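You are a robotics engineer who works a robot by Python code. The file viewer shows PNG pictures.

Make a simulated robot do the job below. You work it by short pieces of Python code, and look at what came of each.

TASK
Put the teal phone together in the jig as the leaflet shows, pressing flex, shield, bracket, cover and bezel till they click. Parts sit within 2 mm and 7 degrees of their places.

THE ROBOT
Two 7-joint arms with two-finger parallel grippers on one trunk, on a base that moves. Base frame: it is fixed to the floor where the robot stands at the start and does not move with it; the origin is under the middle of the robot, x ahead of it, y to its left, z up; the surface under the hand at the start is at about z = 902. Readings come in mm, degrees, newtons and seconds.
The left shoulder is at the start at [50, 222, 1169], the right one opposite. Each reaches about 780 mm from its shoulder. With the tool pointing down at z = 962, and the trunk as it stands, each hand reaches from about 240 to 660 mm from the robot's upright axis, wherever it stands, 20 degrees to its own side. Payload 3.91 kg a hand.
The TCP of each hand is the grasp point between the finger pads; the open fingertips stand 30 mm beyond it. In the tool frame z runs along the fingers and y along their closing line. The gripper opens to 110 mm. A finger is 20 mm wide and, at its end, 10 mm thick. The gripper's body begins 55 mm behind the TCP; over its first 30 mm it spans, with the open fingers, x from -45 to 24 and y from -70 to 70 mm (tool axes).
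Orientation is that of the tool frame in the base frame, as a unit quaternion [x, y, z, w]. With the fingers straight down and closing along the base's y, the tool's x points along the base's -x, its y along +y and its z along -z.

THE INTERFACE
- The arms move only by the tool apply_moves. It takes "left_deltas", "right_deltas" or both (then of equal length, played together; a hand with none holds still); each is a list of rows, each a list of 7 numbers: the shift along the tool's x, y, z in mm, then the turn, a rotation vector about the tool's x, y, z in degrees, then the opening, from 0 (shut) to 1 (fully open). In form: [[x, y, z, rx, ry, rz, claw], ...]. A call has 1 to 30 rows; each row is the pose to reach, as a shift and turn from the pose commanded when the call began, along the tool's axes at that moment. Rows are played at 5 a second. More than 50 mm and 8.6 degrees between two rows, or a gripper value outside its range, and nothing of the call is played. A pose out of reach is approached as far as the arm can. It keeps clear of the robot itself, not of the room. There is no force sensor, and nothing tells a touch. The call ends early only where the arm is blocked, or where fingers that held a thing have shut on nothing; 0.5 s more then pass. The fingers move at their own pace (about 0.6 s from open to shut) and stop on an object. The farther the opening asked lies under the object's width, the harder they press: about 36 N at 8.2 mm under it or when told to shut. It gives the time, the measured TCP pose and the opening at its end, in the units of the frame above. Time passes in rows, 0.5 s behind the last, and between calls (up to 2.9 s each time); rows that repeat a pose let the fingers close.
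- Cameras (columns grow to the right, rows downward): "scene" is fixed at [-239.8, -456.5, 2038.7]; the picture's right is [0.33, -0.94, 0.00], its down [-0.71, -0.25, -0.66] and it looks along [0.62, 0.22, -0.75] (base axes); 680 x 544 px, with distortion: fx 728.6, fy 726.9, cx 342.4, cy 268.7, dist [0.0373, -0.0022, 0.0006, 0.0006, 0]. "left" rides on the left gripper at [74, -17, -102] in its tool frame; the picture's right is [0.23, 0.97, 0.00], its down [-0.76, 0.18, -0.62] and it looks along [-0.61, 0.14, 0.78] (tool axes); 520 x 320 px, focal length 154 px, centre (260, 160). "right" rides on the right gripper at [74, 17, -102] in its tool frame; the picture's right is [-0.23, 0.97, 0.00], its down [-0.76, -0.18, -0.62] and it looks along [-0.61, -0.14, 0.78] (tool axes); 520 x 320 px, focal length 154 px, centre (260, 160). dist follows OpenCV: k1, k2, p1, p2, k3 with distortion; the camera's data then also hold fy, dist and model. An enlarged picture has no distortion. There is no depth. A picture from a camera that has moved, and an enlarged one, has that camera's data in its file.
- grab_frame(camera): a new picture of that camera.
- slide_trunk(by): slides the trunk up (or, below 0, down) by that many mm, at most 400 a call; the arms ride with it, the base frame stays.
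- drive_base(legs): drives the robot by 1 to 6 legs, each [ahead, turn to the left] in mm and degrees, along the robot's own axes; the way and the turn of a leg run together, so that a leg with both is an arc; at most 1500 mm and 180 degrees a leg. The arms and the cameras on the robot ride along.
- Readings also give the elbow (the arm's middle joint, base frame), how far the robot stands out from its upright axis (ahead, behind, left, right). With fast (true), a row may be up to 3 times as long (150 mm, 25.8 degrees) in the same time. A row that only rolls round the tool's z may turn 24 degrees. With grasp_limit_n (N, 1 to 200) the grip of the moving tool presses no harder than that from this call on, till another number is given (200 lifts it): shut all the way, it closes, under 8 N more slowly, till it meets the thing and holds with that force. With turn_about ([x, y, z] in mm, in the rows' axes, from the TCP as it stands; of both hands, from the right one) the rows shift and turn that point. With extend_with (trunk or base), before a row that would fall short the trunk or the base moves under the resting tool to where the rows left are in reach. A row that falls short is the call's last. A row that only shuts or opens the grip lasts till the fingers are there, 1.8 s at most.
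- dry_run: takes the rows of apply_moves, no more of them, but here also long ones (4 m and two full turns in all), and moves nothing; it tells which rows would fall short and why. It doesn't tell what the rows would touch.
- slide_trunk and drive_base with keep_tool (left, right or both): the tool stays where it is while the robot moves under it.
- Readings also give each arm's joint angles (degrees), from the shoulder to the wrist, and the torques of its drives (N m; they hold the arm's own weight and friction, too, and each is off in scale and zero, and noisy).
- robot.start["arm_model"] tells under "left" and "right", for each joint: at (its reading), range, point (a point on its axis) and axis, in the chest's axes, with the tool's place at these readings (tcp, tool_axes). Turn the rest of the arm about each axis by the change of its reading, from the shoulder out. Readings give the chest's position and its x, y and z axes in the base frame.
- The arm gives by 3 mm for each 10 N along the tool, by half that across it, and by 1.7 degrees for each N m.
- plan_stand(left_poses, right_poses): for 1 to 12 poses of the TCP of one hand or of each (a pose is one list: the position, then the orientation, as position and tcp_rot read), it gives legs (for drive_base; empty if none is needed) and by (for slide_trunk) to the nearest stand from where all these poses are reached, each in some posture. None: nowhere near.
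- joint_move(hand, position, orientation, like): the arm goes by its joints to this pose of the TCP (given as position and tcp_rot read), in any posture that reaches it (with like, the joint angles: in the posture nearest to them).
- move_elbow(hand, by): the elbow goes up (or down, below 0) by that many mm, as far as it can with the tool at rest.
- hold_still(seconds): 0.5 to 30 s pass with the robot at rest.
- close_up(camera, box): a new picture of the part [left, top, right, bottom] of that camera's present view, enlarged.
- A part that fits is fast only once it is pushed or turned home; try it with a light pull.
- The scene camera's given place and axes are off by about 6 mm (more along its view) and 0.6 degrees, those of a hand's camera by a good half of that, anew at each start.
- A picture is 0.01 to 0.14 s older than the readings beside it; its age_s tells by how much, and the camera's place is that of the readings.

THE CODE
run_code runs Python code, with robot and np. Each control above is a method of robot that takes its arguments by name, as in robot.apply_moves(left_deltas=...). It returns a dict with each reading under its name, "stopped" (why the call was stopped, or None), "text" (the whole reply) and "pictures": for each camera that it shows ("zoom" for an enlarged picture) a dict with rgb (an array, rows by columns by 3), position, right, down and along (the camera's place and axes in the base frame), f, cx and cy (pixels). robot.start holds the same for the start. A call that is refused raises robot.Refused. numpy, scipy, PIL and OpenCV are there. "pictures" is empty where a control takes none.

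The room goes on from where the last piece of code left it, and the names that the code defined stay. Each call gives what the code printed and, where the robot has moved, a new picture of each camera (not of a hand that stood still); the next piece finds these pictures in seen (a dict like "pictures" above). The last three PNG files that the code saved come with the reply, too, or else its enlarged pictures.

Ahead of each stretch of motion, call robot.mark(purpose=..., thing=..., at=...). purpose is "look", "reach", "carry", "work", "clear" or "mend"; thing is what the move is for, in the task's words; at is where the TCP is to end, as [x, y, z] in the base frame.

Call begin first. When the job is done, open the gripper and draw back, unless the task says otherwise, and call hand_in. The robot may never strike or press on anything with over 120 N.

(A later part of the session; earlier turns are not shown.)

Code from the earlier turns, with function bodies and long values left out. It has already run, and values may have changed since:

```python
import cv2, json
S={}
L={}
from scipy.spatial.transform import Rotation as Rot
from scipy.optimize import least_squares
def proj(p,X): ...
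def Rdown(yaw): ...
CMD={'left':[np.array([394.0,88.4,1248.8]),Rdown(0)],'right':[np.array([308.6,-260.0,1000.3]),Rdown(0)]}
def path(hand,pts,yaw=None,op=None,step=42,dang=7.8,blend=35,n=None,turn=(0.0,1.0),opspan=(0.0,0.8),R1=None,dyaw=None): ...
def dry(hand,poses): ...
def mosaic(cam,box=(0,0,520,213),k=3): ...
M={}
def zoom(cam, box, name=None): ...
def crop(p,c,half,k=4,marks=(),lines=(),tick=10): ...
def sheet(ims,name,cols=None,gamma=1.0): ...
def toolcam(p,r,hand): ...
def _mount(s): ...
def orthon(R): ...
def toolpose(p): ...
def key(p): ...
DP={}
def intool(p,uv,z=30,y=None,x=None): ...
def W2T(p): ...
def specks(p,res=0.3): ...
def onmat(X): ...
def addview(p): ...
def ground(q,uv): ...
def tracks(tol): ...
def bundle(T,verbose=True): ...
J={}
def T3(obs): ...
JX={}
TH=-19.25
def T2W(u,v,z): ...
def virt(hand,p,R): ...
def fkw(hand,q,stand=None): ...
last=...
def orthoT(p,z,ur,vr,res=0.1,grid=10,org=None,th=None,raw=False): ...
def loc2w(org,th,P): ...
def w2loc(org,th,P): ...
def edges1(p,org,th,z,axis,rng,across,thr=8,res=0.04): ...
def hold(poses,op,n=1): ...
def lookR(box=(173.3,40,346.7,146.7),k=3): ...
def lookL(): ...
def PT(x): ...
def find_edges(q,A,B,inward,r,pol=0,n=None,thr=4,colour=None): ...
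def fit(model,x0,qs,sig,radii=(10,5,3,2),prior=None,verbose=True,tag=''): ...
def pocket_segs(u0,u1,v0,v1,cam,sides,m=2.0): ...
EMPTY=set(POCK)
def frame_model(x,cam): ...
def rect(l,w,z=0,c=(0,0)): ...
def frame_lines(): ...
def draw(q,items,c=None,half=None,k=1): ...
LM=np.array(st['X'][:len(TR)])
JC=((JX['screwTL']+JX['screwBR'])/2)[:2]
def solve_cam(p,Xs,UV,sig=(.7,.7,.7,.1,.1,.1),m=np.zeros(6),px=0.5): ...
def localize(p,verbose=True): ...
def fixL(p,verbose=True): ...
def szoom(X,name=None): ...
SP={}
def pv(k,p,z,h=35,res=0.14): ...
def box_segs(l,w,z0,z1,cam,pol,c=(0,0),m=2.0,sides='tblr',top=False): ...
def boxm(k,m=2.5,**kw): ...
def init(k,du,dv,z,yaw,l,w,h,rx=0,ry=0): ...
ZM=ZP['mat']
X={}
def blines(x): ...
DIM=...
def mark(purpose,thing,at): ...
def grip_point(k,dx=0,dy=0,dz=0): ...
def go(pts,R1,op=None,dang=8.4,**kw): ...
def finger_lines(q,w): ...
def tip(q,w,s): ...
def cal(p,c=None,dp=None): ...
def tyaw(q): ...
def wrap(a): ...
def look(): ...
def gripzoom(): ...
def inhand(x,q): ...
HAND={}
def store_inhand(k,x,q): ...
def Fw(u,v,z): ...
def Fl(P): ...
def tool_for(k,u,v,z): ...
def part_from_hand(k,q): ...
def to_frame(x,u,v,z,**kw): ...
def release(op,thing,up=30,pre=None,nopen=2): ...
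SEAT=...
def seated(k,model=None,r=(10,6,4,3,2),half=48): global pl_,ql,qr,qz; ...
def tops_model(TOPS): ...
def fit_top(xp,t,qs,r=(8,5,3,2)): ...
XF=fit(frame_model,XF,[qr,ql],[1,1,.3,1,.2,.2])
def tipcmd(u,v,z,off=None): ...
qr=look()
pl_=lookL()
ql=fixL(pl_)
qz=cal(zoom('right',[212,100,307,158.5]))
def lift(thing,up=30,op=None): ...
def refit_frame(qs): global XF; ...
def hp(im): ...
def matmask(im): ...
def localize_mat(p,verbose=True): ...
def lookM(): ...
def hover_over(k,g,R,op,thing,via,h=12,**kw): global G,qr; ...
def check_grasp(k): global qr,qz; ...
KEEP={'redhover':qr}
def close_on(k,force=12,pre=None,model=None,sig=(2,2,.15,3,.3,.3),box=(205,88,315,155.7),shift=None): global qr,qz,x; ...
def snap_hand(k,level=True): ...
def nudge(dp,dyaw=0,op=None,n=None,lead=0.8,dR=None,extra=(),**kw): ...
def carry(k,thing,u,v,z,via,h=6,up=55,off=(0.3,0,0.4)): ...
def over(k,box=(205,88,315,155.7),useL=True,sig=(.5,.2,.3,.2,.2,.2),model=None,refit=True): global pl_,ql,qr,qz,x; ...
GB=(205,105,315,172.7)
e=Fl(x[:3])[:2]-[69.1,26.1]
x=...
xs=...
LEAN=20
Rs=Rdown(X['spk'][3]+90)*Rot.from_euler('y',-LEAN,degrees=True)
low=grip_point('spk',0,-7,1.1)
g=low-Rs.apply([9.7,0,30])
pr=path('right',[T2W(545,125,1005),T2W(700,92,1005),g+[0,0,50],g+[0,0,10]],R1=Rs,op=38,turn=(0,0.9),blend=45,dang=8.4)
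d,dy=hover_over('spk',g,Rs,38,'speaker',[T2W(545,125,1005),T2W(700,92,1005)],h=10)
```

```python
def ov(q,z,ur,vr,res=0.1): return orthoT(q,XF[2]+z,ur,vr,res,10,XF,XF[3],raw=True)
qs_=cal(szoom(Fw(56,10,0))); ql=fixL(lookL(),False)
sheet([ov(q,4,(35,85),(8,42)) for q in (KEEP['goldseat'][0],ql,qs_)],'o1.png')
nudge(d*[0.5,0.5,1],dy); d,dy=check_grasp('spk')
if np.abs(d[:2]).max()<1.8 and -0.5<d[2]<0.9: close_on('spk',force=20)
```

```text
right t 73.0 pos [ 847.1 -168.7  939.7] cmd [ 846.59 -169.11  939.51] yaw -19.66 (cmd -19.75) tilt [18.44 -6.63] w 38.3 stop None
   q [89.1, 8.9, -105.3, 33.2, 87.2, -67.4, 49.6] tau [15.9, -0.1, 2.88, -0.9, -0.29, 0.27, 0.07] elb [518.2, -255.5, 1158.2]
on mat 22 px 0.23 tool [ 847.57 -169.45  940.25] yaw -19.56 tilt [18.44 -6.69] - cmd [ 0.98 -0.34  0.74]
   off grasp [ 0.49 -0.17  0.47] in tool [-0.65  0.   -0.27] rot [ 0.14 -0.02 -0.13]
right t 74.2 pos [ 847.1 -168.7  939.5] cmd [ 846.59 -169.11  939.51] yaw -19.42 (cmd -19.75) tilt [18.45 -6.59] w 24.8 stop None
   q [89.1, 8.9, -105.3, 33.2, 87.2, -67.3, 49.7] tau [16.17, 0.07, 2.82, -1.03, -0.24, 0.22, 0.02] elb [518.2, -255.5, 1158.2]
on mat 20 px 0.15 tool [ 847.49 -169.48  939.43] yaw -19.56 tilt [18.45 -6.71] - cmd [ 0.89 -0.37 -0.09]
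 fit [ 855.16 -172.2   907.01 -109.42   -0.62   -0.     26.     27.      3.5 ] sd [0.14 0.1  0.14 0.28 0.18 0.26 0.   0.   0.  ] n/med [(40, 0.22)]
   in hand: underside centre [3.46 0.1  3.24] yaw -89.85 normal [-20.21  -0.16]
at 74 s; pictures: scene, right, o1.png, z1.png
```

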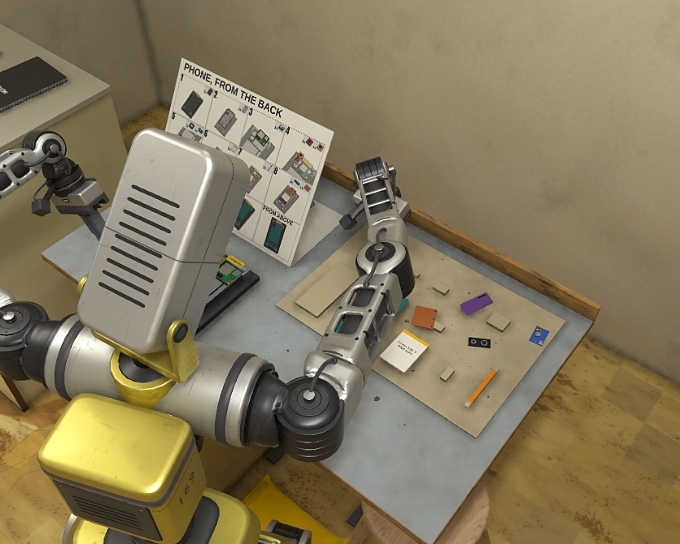

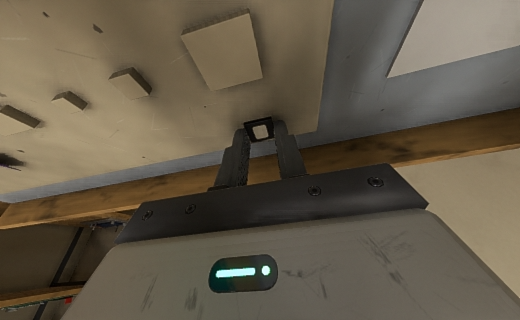

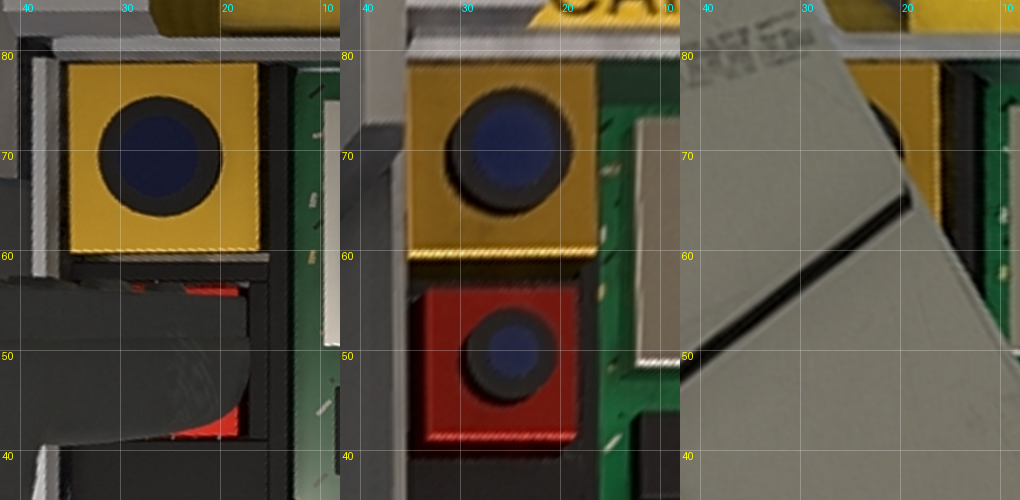

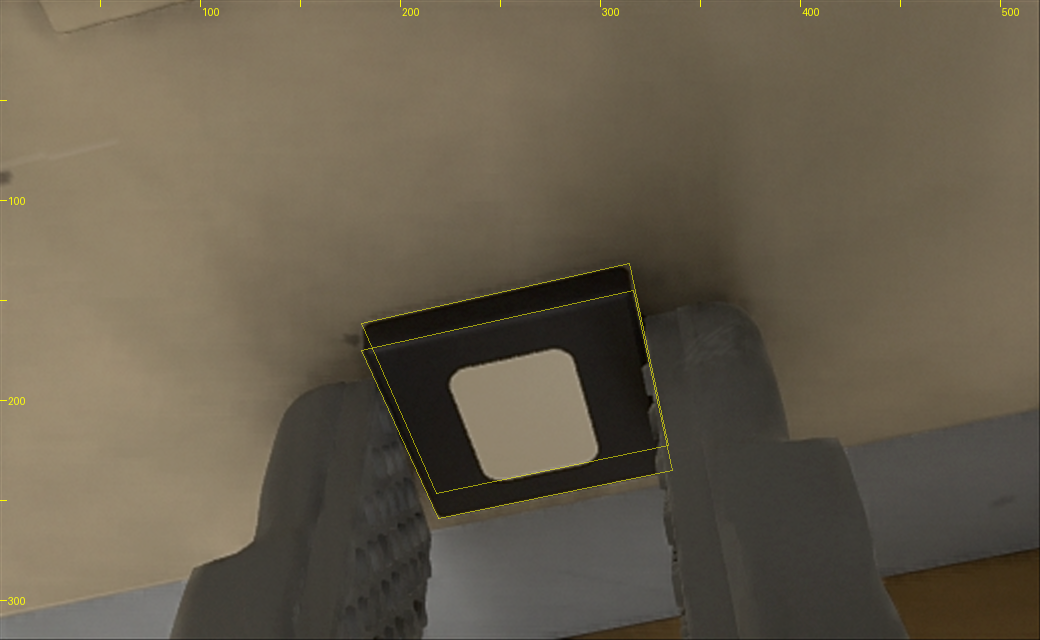

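```python
DIM['spk']=(25.6,26.6,3.5)
x=fit(boxm('spk'),np.r_[x[:2],ZM,x[3],0,0,DIM['spk']],[qz],[1,1,0,1,0,0,0,0,0],(5,3,2)); inhand(x,qz); store_inhand('spk',x,qz)
carry('spk','speaker',-65.7,22.2,5.8,[T2W(700,92,1005),T2W(500,150,1008)],h=7,off=(0.3,0.3,0.2),up=50)
x=over('spk',sig=(.4,.4,.4,1,2,.5))
```

```text
fit [ 854.94 -172.24  907.17 -109.42    0.      0.     25.6    26.6     3.5 ] sd [0.04 0.04 0.   0.24 0.   0.   0.   0.   0.  ] n/med [(37, 0.09)]
   in hand: underside centre [ 3.58 -0.02  3.03] yaw -89.86 normal [-19.63  -0.16]
right t 78.3 pos [499.8 162.7 973.7] cmd [501.08 161.42 973.18] yaw 70.75 (cmd 70.46) tilt [ 6.36 18.36] w 24.8 stop None
   q [99.1, -5.4, -100.8, 94.7, 87.0, -60.8, 34.1] tau [10.85, 0.89, 5.89, -0.79, -0.15, 0.19, 0.07] elb [509.4, -177.3, 1211.4]
localized 4 px 0.15 tool [501.64 162.17 972.99] yaw 70.58 tilt [ 6.46 18.44] - cmd [ 0.57  0.75 -0.19]
frame fit [558.95 126.49 928.3  -19.4   -0.15   0.1 ] sd [0.03 0.03 0.04 0.05 0.07 0.04] n/med [(136, 0.24), (87, 0.36)]
   frame in jig [  0.46   0.34 928.3 ]
   by hand [-65.92  22.48  12.37] yaw 0.12 tips [-65.95  24.8   16.44]
 fit [503.84 168.97 941.41 -19.06  -0.62   0.31  25.6   26.6    3.5 ] sd [0.04 0.03 0.04 0.22 0.15 0.25 0.   0.   0.  ] n/med [(41, 0.07), (33, 0.82)]
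   in hand: underside centre [4.06 0.17 2.12] yaw -89.64 normal [-20.12  -0.27]
   in frame [-66.12  21.72  13.06] yaw 0.34
at 78 s; pictures: scene, right, z1.png
```

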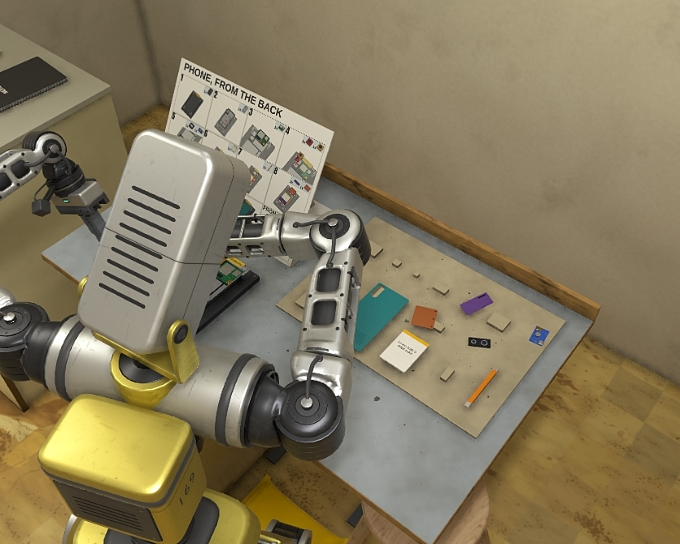

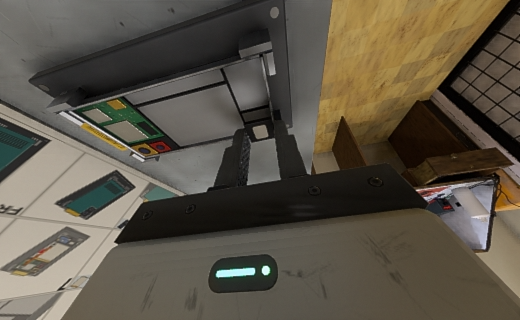

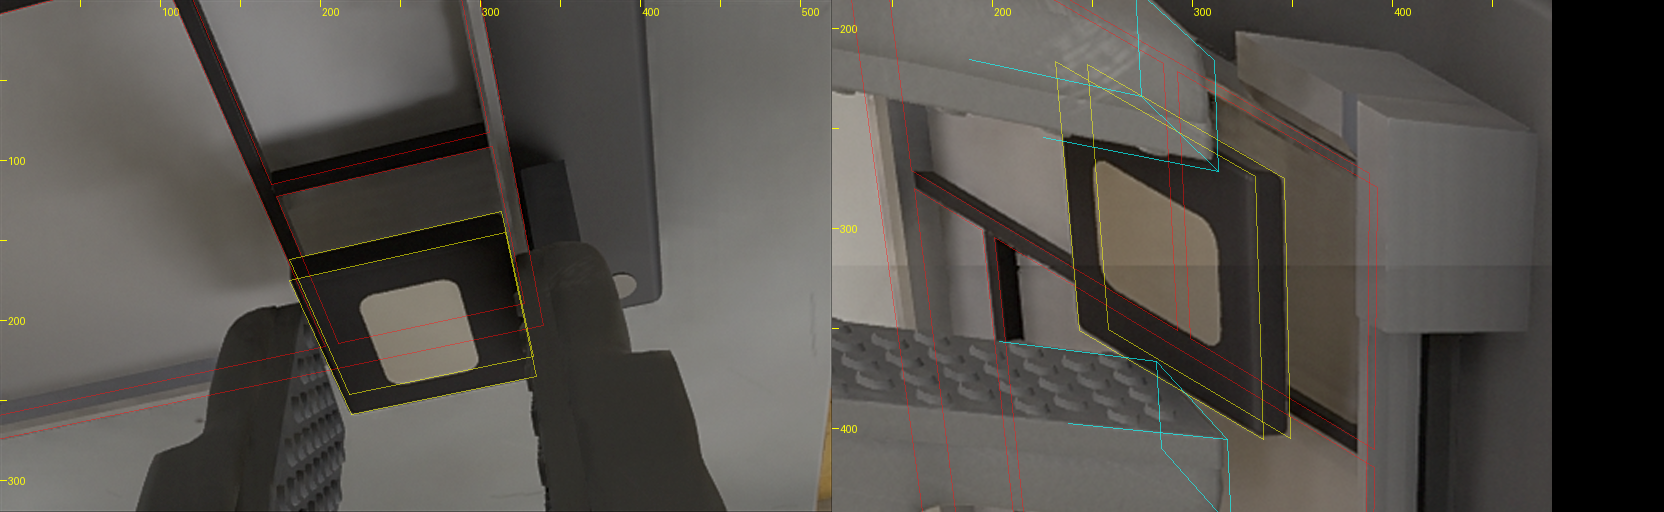

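```python
ql=fixL(pl_)
xr=fit(frame_model,XF,[qr],[1,1,1,.3,.1,.1],(6,4,3,2),tag='right only')
xl=fit(frame_model,XF,[ql],[1,1,.05,.3,.05,.05],(6,4,3,2),tag='left only')
xl0=fit(frame_model,XF,[KEEP['goldseat'][1]],[1,1,.05,.3,.05,.05],(6,4,3,2),tag='left before')
print(DP[key(M[[k for k in M if k[0]=='r'][-1]])])
JL=[np.array([JX[k]+[-1,0,0],JX[k]+[1,0,0],JX[k],JX[k]+[0,1,0],JX[k]+[0,-1,0]]) for k in JX]
it=[(XF,frame_lines(),(255,0,0,110)),(np.zeros(6),JL,(0,255,0,200))]
sheet([draw(qr,it,(400,280),(330,280),2.5)],'z1.png',gamma=0.7)
sheet([draw(ql,it,(260,240),(260,240),3)],'z2.png',gamma=0.7)
```

```text
left cam shift [-0.2  -0.39 -1.02] px [[-3.8, 0.1], [-2.0, 0.7], [-0.9, 1.8], [-1.3, 1.1], [-2.3, 2.2], [-1.0, 1.8], [-2.1, 2.1]]
right only fit [559.21 126.61 928.04 -19.47  -0.11   0.03] sd [0.09 0.06 0.12 0.07 0.09 0.07] n/med [(139, 0.26)]
left only fit [558.81 126.49 928.31 -19.32  -0.15   0.06] sd [0.04 0.09 0.05 0.07 0.05 0.04] n/med [(90, 0.17)]
left before fit [558.81 126.47 928.31 -19.33  -0.15   0.04] sd [0.03 0.09 0.05 0.06 0.04 0.04] n/med [(146, 0.28)]
[-0.19 -1.47 -1.48 -0.02  0.03 -0.03]
at 78 s; pictures: z1.png, z2.png
```

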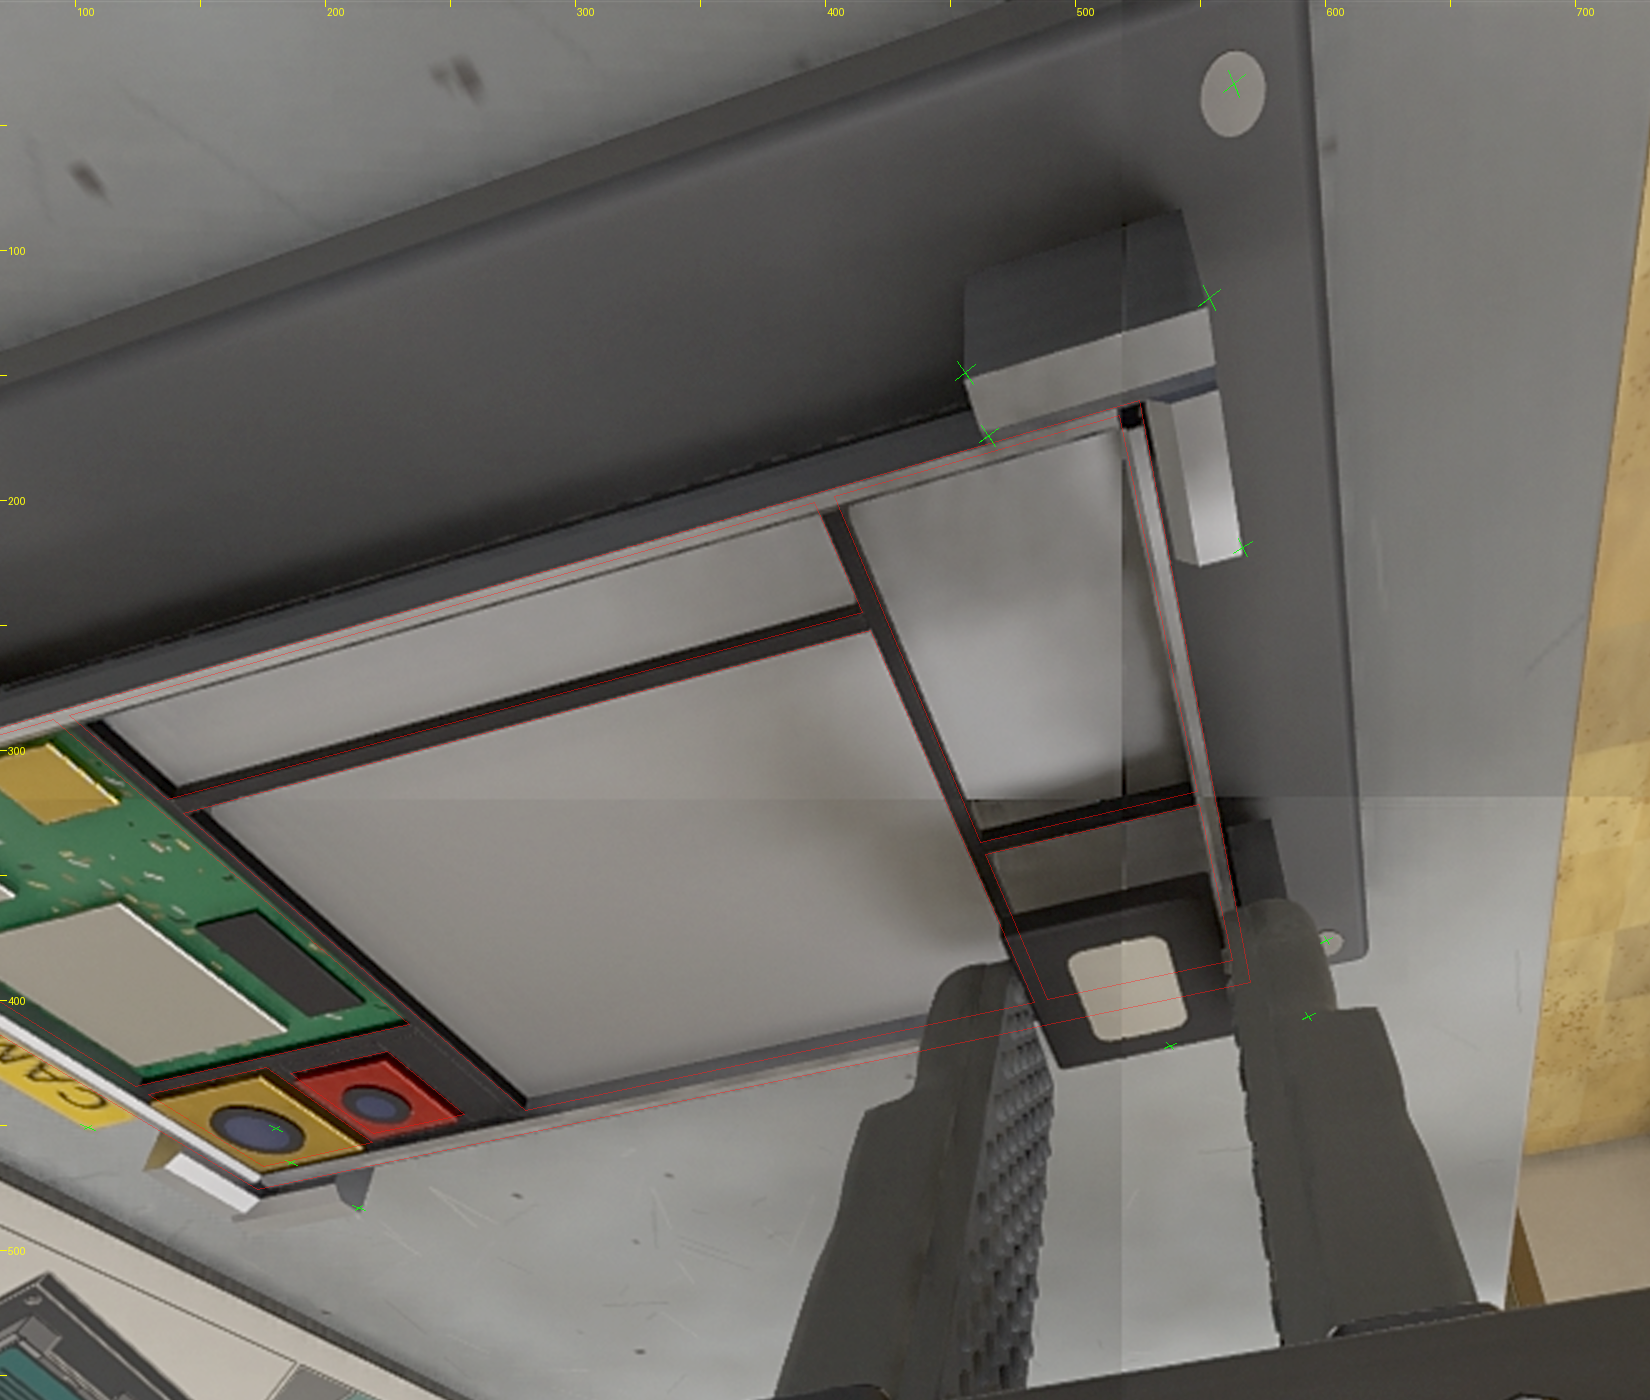

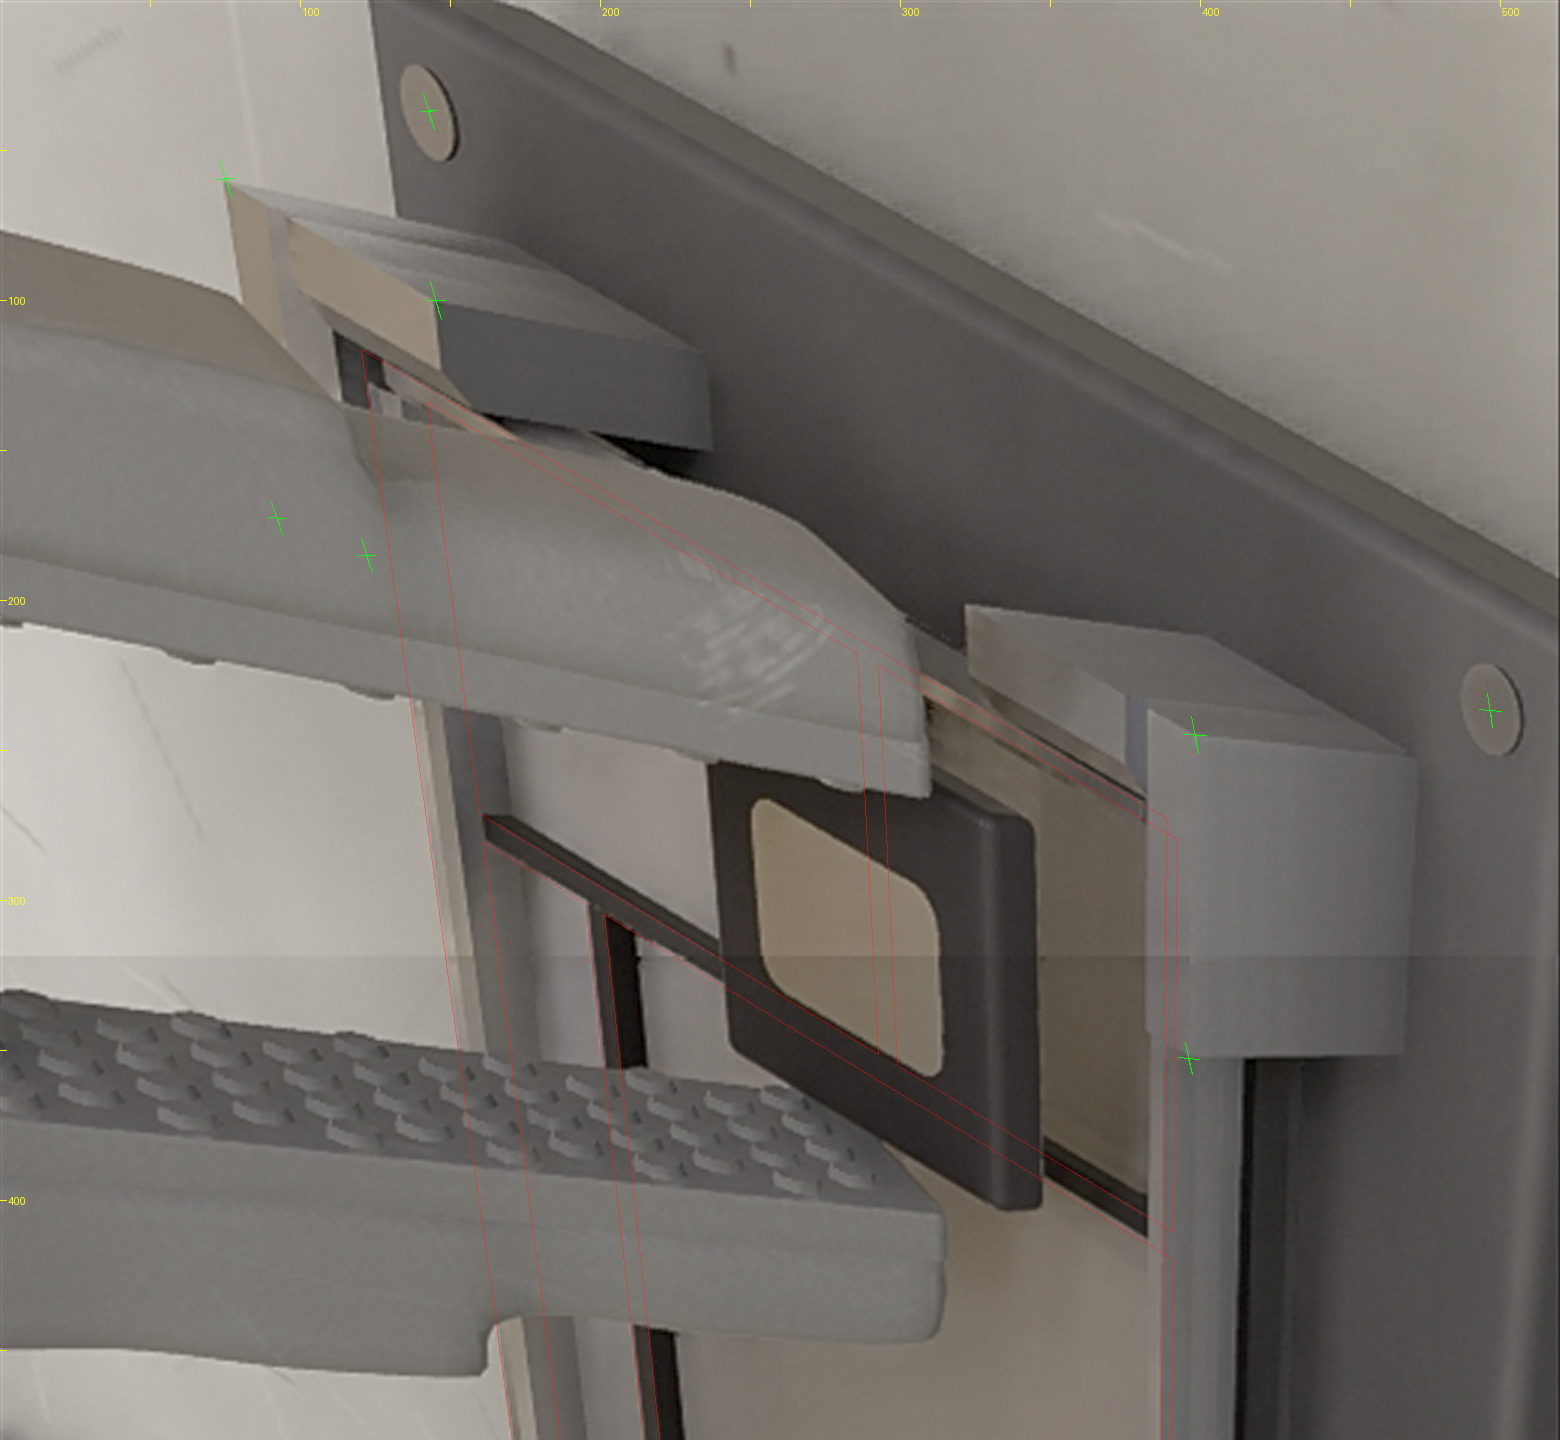

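```python
def circ(c,r,z,pol,n=8):
    out=[]; re=r*0.995
    for a in np.arange(n)*2*np.pi/n:
        d=np.array([np.cos(a),np.sin(a),0]); t=np.array([-d[1],d[0],0]); m=np.array([c[0],c[1],z])+d*re
        out.append((m-t*r*0.2,m+t*r*0.2,-d,pol))
    return out
def jig_model(x,cam,screws=True):
    S_=[]; zs,rs=x[6],x[7]
    for a in (1,-1):
        for b in (1,-1):
            S_+=[((a*69,b*44.5,0),(a*86.5,b*44.5,0),(0,-b,0),0),((a*87.5,b*25.5,0),(a*87.5,b*37.5,0),(-a,0,0),0),((a*69,b*40.5,0),(a*82.5,b*40.5,0),(0,b,0),0),((a*83.5,b*25.5,0),(a*83.5,b*37.5,0),(a,0,0),0),
                 ((a*67.5,b*41.2,0),(a*67.5,b*43.8,0),(a,0,0),0),((a*84.2,b*24.5,0),(a*86.8,b*24.5,0),(0,b,0),0)]
            S_+=circ((a*x[8],b*x[9]),rs,zs,1)
    return S_
XJ=fit(jig_model,[*JC,937,TH,0,0,-19.5,2.5,92.9,50.9],[cal(p) for p in (J['b'],J['t'],L['jig2b'],S['jig'],M['l2'])],[1,1,1,.3,.05,.05,1,.5,.5,.5],(5,3,2),tag='jig')
def rim_model(x,cam):
    return [((-65,b*38,5.4),(65,b*38,5.4),(0,-b,0),0) for b in (1,-1)]+[((a*81,-23,5.4),(a*81,23,5.4),(-a,0,0),0) for a in (1,-1)]
def gripper_mask(p,w,held=None):
    q=cal(p); H,W=p['rgb'].shape[:2]; m=np.ones((H,W),np.uint8)
    def cut(P):
        uv=proj(q,np.array(P,float)@q['Rt'].T+q['tp']); cv2.fillConvexPoly(m,cv2.convexHull(np.clip(uv,-5000,5000).astype(np.int32)),0)
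    for s in (1,-1): cut([(a*11.5,s*(w/2+b),z) for a in (1,-1) for b,z in ((-1,31),(11,31),(15,18),(-1,-55),(16,-55))])
    cut([(a,b*85,-53) for a in (25,-45) for b in (1,-1)])
    if held:
        Rh,th=HAND[held]; l,w_,h=DIM[held]; cut([Rh@[a*(l/2+1.5),b*(w_/2+1.5),z]+th for a in (1,-1) for b in (1,-1) for z in (0,h)])
    return m
def edge_obs(q,segs,xp,r):
    R,t=PT(xp); P=[];U=[];N=[]
    for A,B,inw,pol in segs:
        A=np.array(A,float);B=np.array(B,float); kw={'colour':pol} if not np.isscalar(pol) else {'pol':pol}
        if (R@A+t-q['position'])@q['along']<20 or (R@B+t-q['position'])@q['along']<20: continue
        for s,uv,nr in find_edges(q,R@A+t,R@B+t,R@np.array(inw,float),r,n=(1 if np.linalg.norm(B-A)<1.5 else 2 if np.linalg.norm(B-A)<4 else None),**kw): P.append(A+(B-A)*s);U.append(uv);N.append(nr)
    return np.array(P).reshape(-1,3),np.array(U).reshape(-1,2),np.array(N).reshape(-1,2)
def eres(q,ob,xp):
    R,t=PT(xp); return ((proj(q,ob[0]@R.T+t)-ob[1])*ob[2]).sum(1)
def rob(e,c): return np.sign(e)*np.sqrt(np.log1p((e/c)**2))*c/0.6
FZ=928.2; USE_RIM=True
def locate(p,ql,held=None,w=None,verbose=True):
    global XF
    w=last['right_gripper_width'] if w is None else w
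    localize(p,False); p['mask']=gripper_mask(p,w,held); dp=DP.get(key(p),np.zeros(6)); xf=np.r_[XF[:2],FZ,XF[3],0,0]; xf0=xf.copy()
    for r in (5,3,2):
        q=cal(p,dp=dp); R,t=PT(xf); cr=R.T@(q['position']-t); cl_=R.T@(ql['position']-t); Xs=[];UV=[]
        for uv,a in p['sp']:
            d=np.linalg.norm(LM-ground(q,uv),axis=1); i=d.argmin()
            if d[i]<1.5: Xs.append(LM[i]);UV.append(uv)
        Xs=np.array(Xs).reshape(-1,3);UV=np.array(UV).reshape(-1,2)
        oj=edge_obs(q,jig_model(XJ,None),XJ,r); of=edge_obs(q,frame_model(xf,cr)+(rim_model(xf,cr) if USE_RIM else []),xf,r); ol=edge_obs(ql,frame_model(xf,cl_)+(rim_model(xf,cl_) if USE_RIM else []),xf,r); c=max(0.4,r/5)
        def f(y,parts=False):
            q=cal(p,dp=y[:6]); xx=xf.copy(); xx[[0,1,3]]=y[6:]; e=[eres(q,oj,XJ),eres(q,of,xx),eres(ql,ol,xx),(proj(q,Xs)-UV).ravel()]
            if parts: return e
            return np.r_[rob(e[0],c),rob(e[1],c)*0.7,rob(e[2],c)*0.5,rob(e[3],c)*1.5,y[:6]/[.8,.8,.8,.1,.1,.1],(y[6:]-xf0[[0,1,3]])/[.3,.3,.2]]
        s=least_squares(f,np.r_[dp,xf[[0,1,3]]]); dp=s.x[:6]; xf[[0,1,3]]=s.x[6:]
    DP[key(p)]=dp; XF=xf; q=cal(p)
    if verbose: print('located',[(len(e),round(float(np.median(np.abs(e))),2)) for e in f(s.x,True) if len(e)],'tool',q['tp'],'yaw %.2f'%tyaw(q),'- cmd',q['tp']-CMD['right'][0],'frame in jig',w2loc(XJ,XJ[3],XF[:3])[:2],'%.2f'%(XF[3]-XJ[3]))
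    return q
pr_=M[[k for k in M if k[0]=='r'][-1]]
qr=locate(pr_,ql,'spk'); qz=cal(zoom('right',(205,88,315,155.7)))
xh=part_from_hand('spk',qz); print(Fl(xh[:3]))
x=fit(boxm('spk'),xh,[qz,ql],[.4,.4,.4,1,2,.5,0,0,0],(6,4,3,2)); inhand(x,qz); print(Fl(x[:3]),wrap(x[3]-XF[3]))
it=[(XF,frame_lines(),(255,0,0,110)),(x,blines(x),(255,255,0,130))]
sheet([draw(qz,it,k=1.6),draw(ql,it+[finger_lines(qz,last['right_gripper_width']+0.7)],x[:3],(180,128),2)],'z1.png',gamma=0.8)
```

```text
jig fit [558.38 126.33 937.13 -19.24  -0.     0.01 -19.48   2.64  92.97  50.94] sd [0.01 0.01 0.02 0.01 0.02 0.01 0.03 0.01 0.02 0.02] n/med [(131, 0.22), (100, 0.21), (131, 0.16), (172, 0.2), (228, 0.12)]
located [(63, 0.18), (189, 0.22), (154, 0.3), (8, 0.04)] tool [501.09 161.78 972.99] yaw 70.63 - cmd [ 0.01  0.36 -0.19] frame in jig [0.35 0.03] -0.12
[-66.09  22.32  12.52]
 fit [503.49 168.74 941.35 -19.18   0.17   0.11  25.6   26.6    3.5 ] sd [0.03 0.04 0.03 0.22 0.18 0.27 0.   0.   0.  ] n/med [(38, 0.28), (31, 0.18)]
   in hand: underside centre [3.87 0.08 2.26] yaw -89.81 normal [-19.38  -0.17]
[-66.19  21.78  13.15] 0.17772465436891594
at 78 s; pictures: z1.png
```

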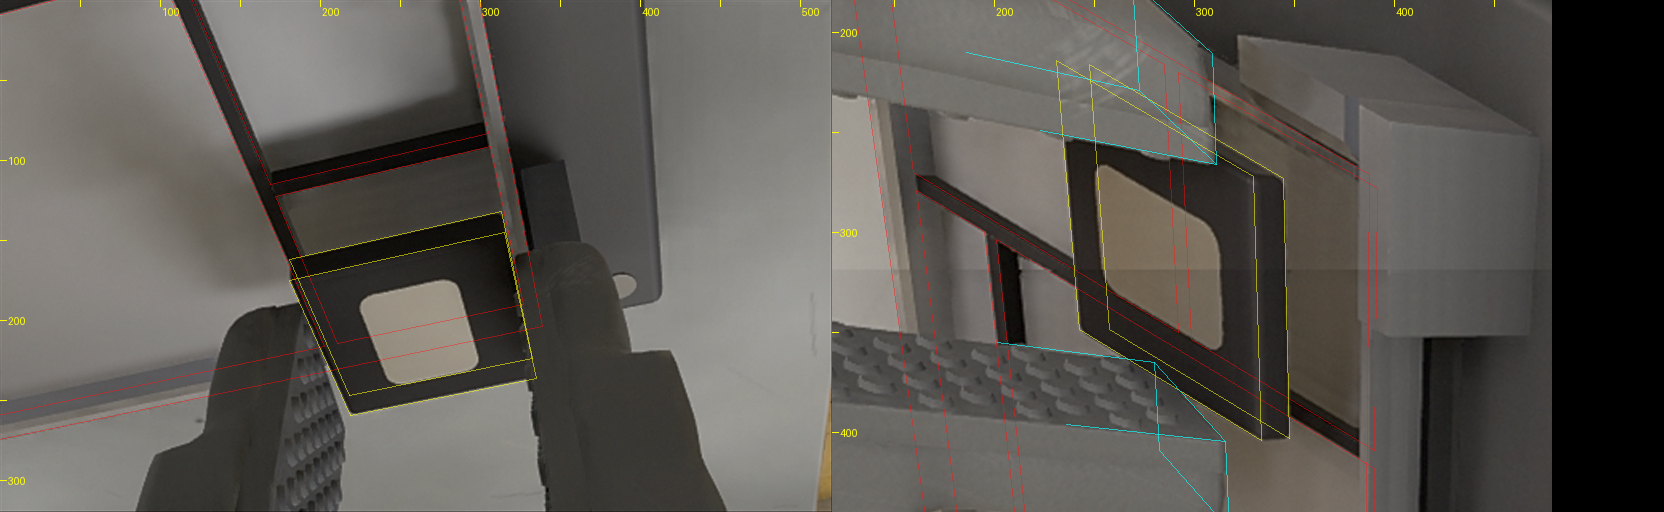

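```python
def views(held=None):
    global qr,ql,pl_,pr_
    for _ in range(2):
        pr_=mosaic('right',(86.7,0,433.3,213),3)
        if len(set(t[3] for t in pr_['tiles']))==1: break
    pl_=lookL(); M['r%d'%len(M)]=pr_; M['l%d'%len(M)]=pl_; ql=fixL(pl_,False); qr=locate(pr_,ql,held)
def over(k,box=(205,88,315,155.7),useL=True,sig=(.4,.4,.4,1,2,.5),model=None):
    global qz,x
    views(k); pz=zoom('right',box); qz=cal(pz)
    if np.linalg.norm(qz['position']-qr['position'])>1e-6: print('!! the arm was still moving'); views(k); qz=cal(zoom('right',box))
    xh=part_from_hand(k,qz); print('   by hand',Fl(xh[:3]),'yaw %.2f'%wrap(xh[3]-XF[3]),'tips',Fl(qz['tp']+qz['Rt']@[0,0,30]))
    x=fit(model or boxm(k,1.5),xh,[qz,ql] if useL else [qz],[*sig,0,0,0],(6,4,3,2)); inhand(x,qz)
    print('   in frame',Fl(x[:3]),'yaw %.2f'%wrap(x[3]-XF[3]))
    it=[(XF,frame_lines(),(255,0,0,110)),(x,blines(x),(255,255,0,130))]
    sheet([draw(qz,it,k=1.6),draw(ql,it+[finger_lines(qz,last['right_gripper_width']+0.7)],x[:3],(180,128),2)],'z1.png',gamma=0.8)
    return x
def seated(k,model=None,r=(6,4,3,2),half=48,lh=(180,128)):
    global qz
    views(); c=Fw(*SEAT[k])
    u,v=(proj(qr,c)-[qr['cx'],qr['cy']])/3+[260,160]; v=max(v,half*0.6154)
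    pz=zoom('right',[u-half,v-half*0.6154,u+half,v+half*0.6154]); pz['mask']=gripper_mask(pz,last['right_gripper_width']); qz=cal(pz)
    x=fit(model or boxm(k,1.5,top=True),[*c,XF[3],0,0,*DIM[k]],[qz,ql],[1,1,1.5,2,2,2,0,0,0],r)
    print('   in frame',Fl(x[:3]),'seat',SEAT[k],'yaw %.2f'%wrap(x[3]-XF[3]),'tilt',x[4:6])
    it=[(x,[rect(x[6],x[7],x[8])],(255,255,0,110))]
    sheet([draw(qz,it,k=1.6),draw(ql,it,x[:3],lh,256/lh[1])],'z1.png',gamma=0.8)
    return x
store_inhand('spk',x,qz)
nudge(T2W(0.3,0.55,-6.3),n=3)
x=over('spk')
```

```text
right t 79.2 pos [501.8 162.4 966.6] cmd [501.54 161.84 966.88] yaw 70.75 (cmd 70.46) tilt [ 6.36 18.36] w 24.8 stop None
   q [98.3, -5.4, -101.5, 94.3, 86.2, -60.3, 34.1] tau [10.57, 0.82, 5.86, -0.76, -0.11, 0.3, -0.04] elb [511.4, -176.4, 1205.8]
located [(66, 0.22), (175, 0.16), (155, 0.27), (8, 0.02)] tool [502.57 161.57 966.14] yaw 70.57 - cmd [ 1.03 -0.27 -0.74] frame in jig [ 0.37 -0.  ] -0.15
   by hand [-64.73  22.04   6.29] yaw 0.14 tips [-64.66  24.92   9.73]
 fit [504.85 168.06 934.53 -19.05   0.57   0.04  25.6   26.6    3.5 ] sd [0.04 0.04 0.04 0.23 0.17 0.26 0.   0.   0.  ] n/med [(30, 0.16), (33, 0.19)]
   in hand: underside centre [4.28 0.07 2.06] yaw -89.62 normal [-18.95  -0.15]
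   in frame [-64.72  21.59   6.33] yaw 0.33
at 79 s; pictures: scene, right, z1.png
```

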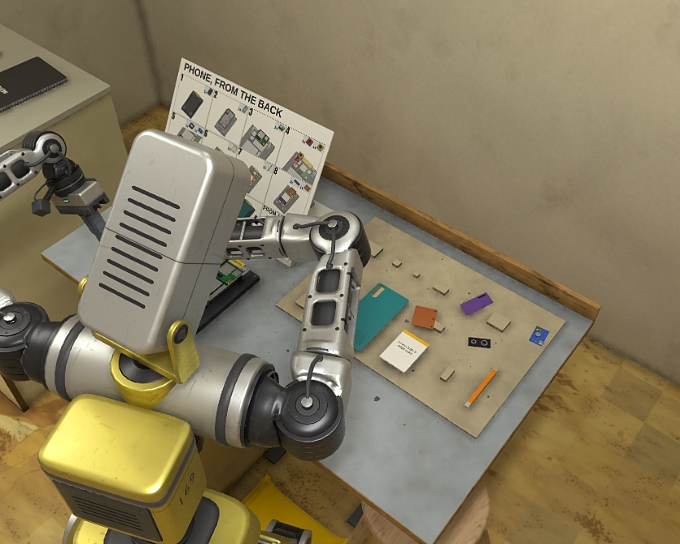

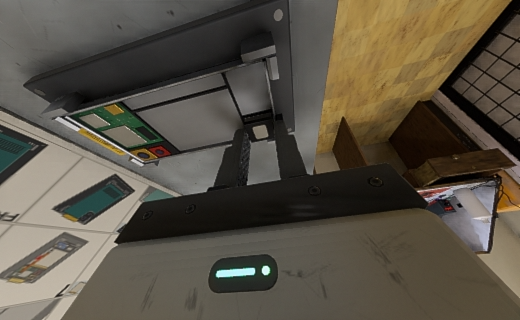

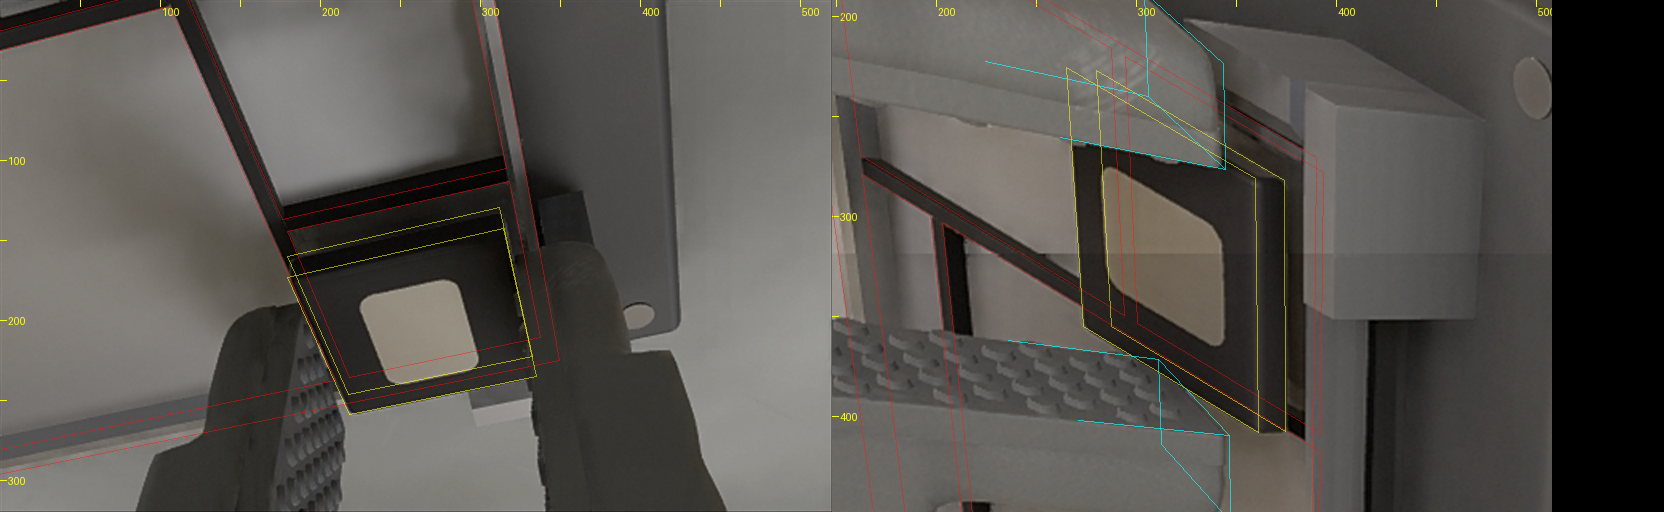

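```python
nudge(T2W(-0.9,0.25,0.1),n=1)
x=over('spk',sig=(.1,.1,.1,.3,.3,.3)); xh=part_from_hand('spk',qz)
e=Fl(xh[:3])[:2]-[-65.65,22.2]; print(e)
if np.abs(e).max()<0.33:
    release(32,'speaker'); EMPTY.discard('spk')
    x=seated('spk')
```

```text
right t 79.7 pos [500.5 163.4 968. ] cmd [500.78 162.37 966.98] yaw 70.75 (cmd 70.46) tilt [ 6.36 18.36] w 24.8 stop None
   q [98.3, -5.6, -101.4, 94.2, 86.3, -60.4, 34.0] tau [11.05, 0.8, 5.93, -0.8, -0.13, 0.21, 0.0] elb [513.9, -177.7, 1205.7]
located [(62, 0.17), (176, 0.14), (150, 0.27), (8, 0.09)] tool [502.39 162.28 966.38] yaw 70.56 - cmd [ 1.62 -0.09 -0.6 ] frame in jig [ 0.38 -0.05] -0.18
   by hand [-65.18  22.69   6.53] yaw 0.17 tips [-65.1   25.56   9.97]
 fit [504.76 169.19 934.7  -19.17  -0.43   0.33  25.6   26.6    3.5 ] sd [0.04 0.04 0.04 0.18 0.17 0.22 0.   0.   0.  ] n/med [(41, 0.32), (29, 0.32)]
   in hand: underside centre [3.92 0.11 2.28] yaw -89.73 normal [-19.91  -0.4 ]
   in frame [-65.21  22.65   6.5 ] yaw 0.25
[0.47 0.49]
at 80 s; pictures: scene, z1.png
```

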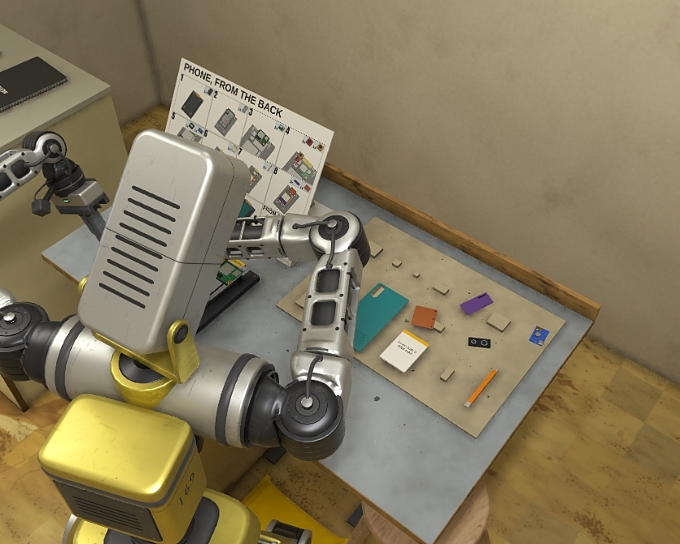

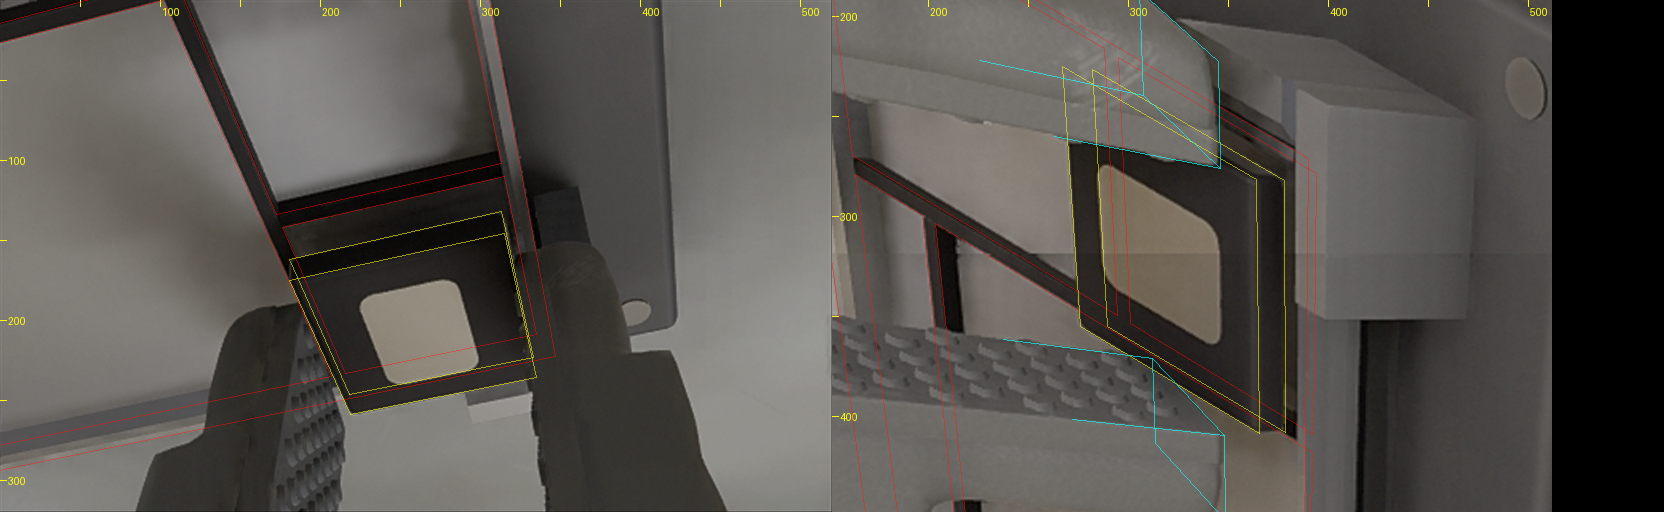

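```python
nudge(T2W(-0.45,-0.4,0.0),n=1)
x=over('spk',sig=(.1,.1,.1,.3,.3,.3)); xh=part_from_hand('spk',qz)
e=Fl(xh[:3])[:2]-[-65.7,22.2]; print(e)
if np.abs(e).max()<0.4:
    release(32,'speaker'); EMPTY.discard('spk')
    x=seated('spk')
```

```text
right t 80.2 pos [500.9 162.6 967.6] cmd [500.22 162.14 966.98] yaw 70.75 (cmd 70.46) tilt [ 6.36 18.36] w 24.8 stop None
   q [98.4, -5.6, -101.4, 94.4, 86.2, -60.4, 34.3] tau [11.05, 1.74, 5.8, -0.6, -0.21, 0.26, 0.02] elb [513.9, -177.7, 1205.7]
located [(65, 0.18), (177, 0.16), (148, 0.26), (8, 0.05)] tool [501.49 162.55 966.78] yaw 70.57 - cmd [ 1.26  0.4  -0.2 ] frame in jig [ 0.37 -0.04] -0.18
   by hand [-66.12  22.62   6.93] yaw 0.18 tips [-66.05  25.5   10.38]
 fit [503.83 169.5  935.06 -19.24  -0.5    0.27  25.6   26.6    3.5 ] sd [0.04 0.04 0.03 0.19 0.16 0.22 0.   0.   0.  ] n/med [(39, 0.25), (23, 0.49)]
   in hand: underside centre [3.9  0.13 2.33] yaw -89.81 normal [-19.98  -0.32]
   in frame [-66.17  22.62   6.86] yaw 0.18
[-0.42  0.42]
at 80 s; pictures: scene, z1.png
```

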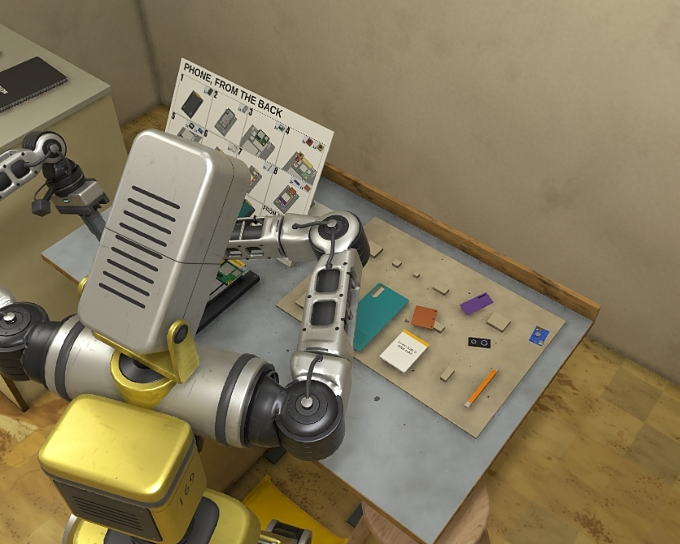

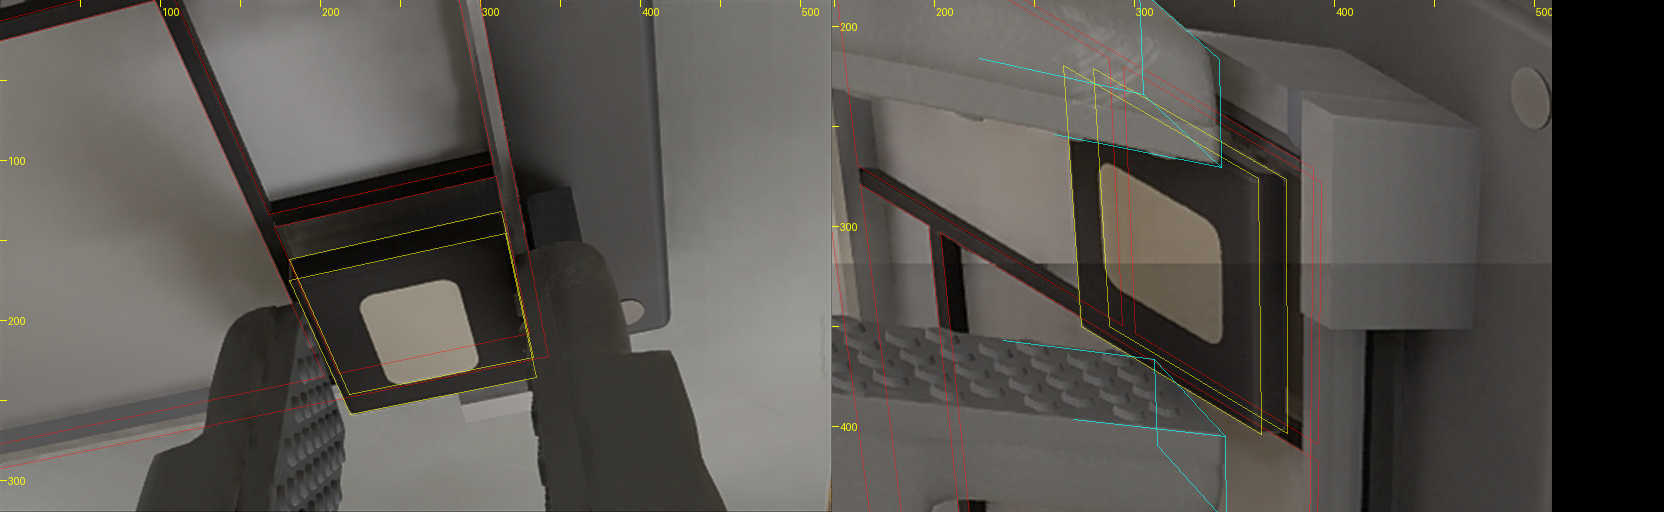

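```python
release(32,'speaker'); EMPTY.discard('spk')
x=seated('spk')
sheet([ov(q,3.5,(-85,-45),(0,42)) for q in (qz,ql)],'o1.png',gamma=0.6)
```

```text
right t 81.9 pos [500.5 161.4 998.1] cmd [500.22 162.14 996.98] yaw 70.65 (cmd 70.46) tilt [ 6.52 18.31] w 32.0 stop None
   q [100.8, -4.7, -98.0, 94.8, 89.2, -63.4, 33.2] tau [10.75, 1.16, 5.98, -0.93, -0.12, 0.24, 0.01] elb [511.8, -182.3, 1218.9]
located [(104, 0.16), (197, 0.19), (209, 0.29), (10, 0.04)] tool [501.24 161.3  995.95] yaw 70.58 - cmd [ 1.02 -0.84 -1.03] frame in jig [0.35 0.03] -0.17
 fit [504.63 169.11 929.46 -19.35  -0.8    0.41  25.6   26.6    3.5 ] sd [0.03 0.04 0.04 0.22 0.19 0.32 0.   0.   0.  ] n/med [(33, 0.14), (27, 0.24)]
   in frame [-65.26  22.45   1.26] seat (-65.5, 22, 0) yaw 0.06 tilt [-0.8   0.41]
at 82 s; pictures: scene, right, z1.png, o1.png
```

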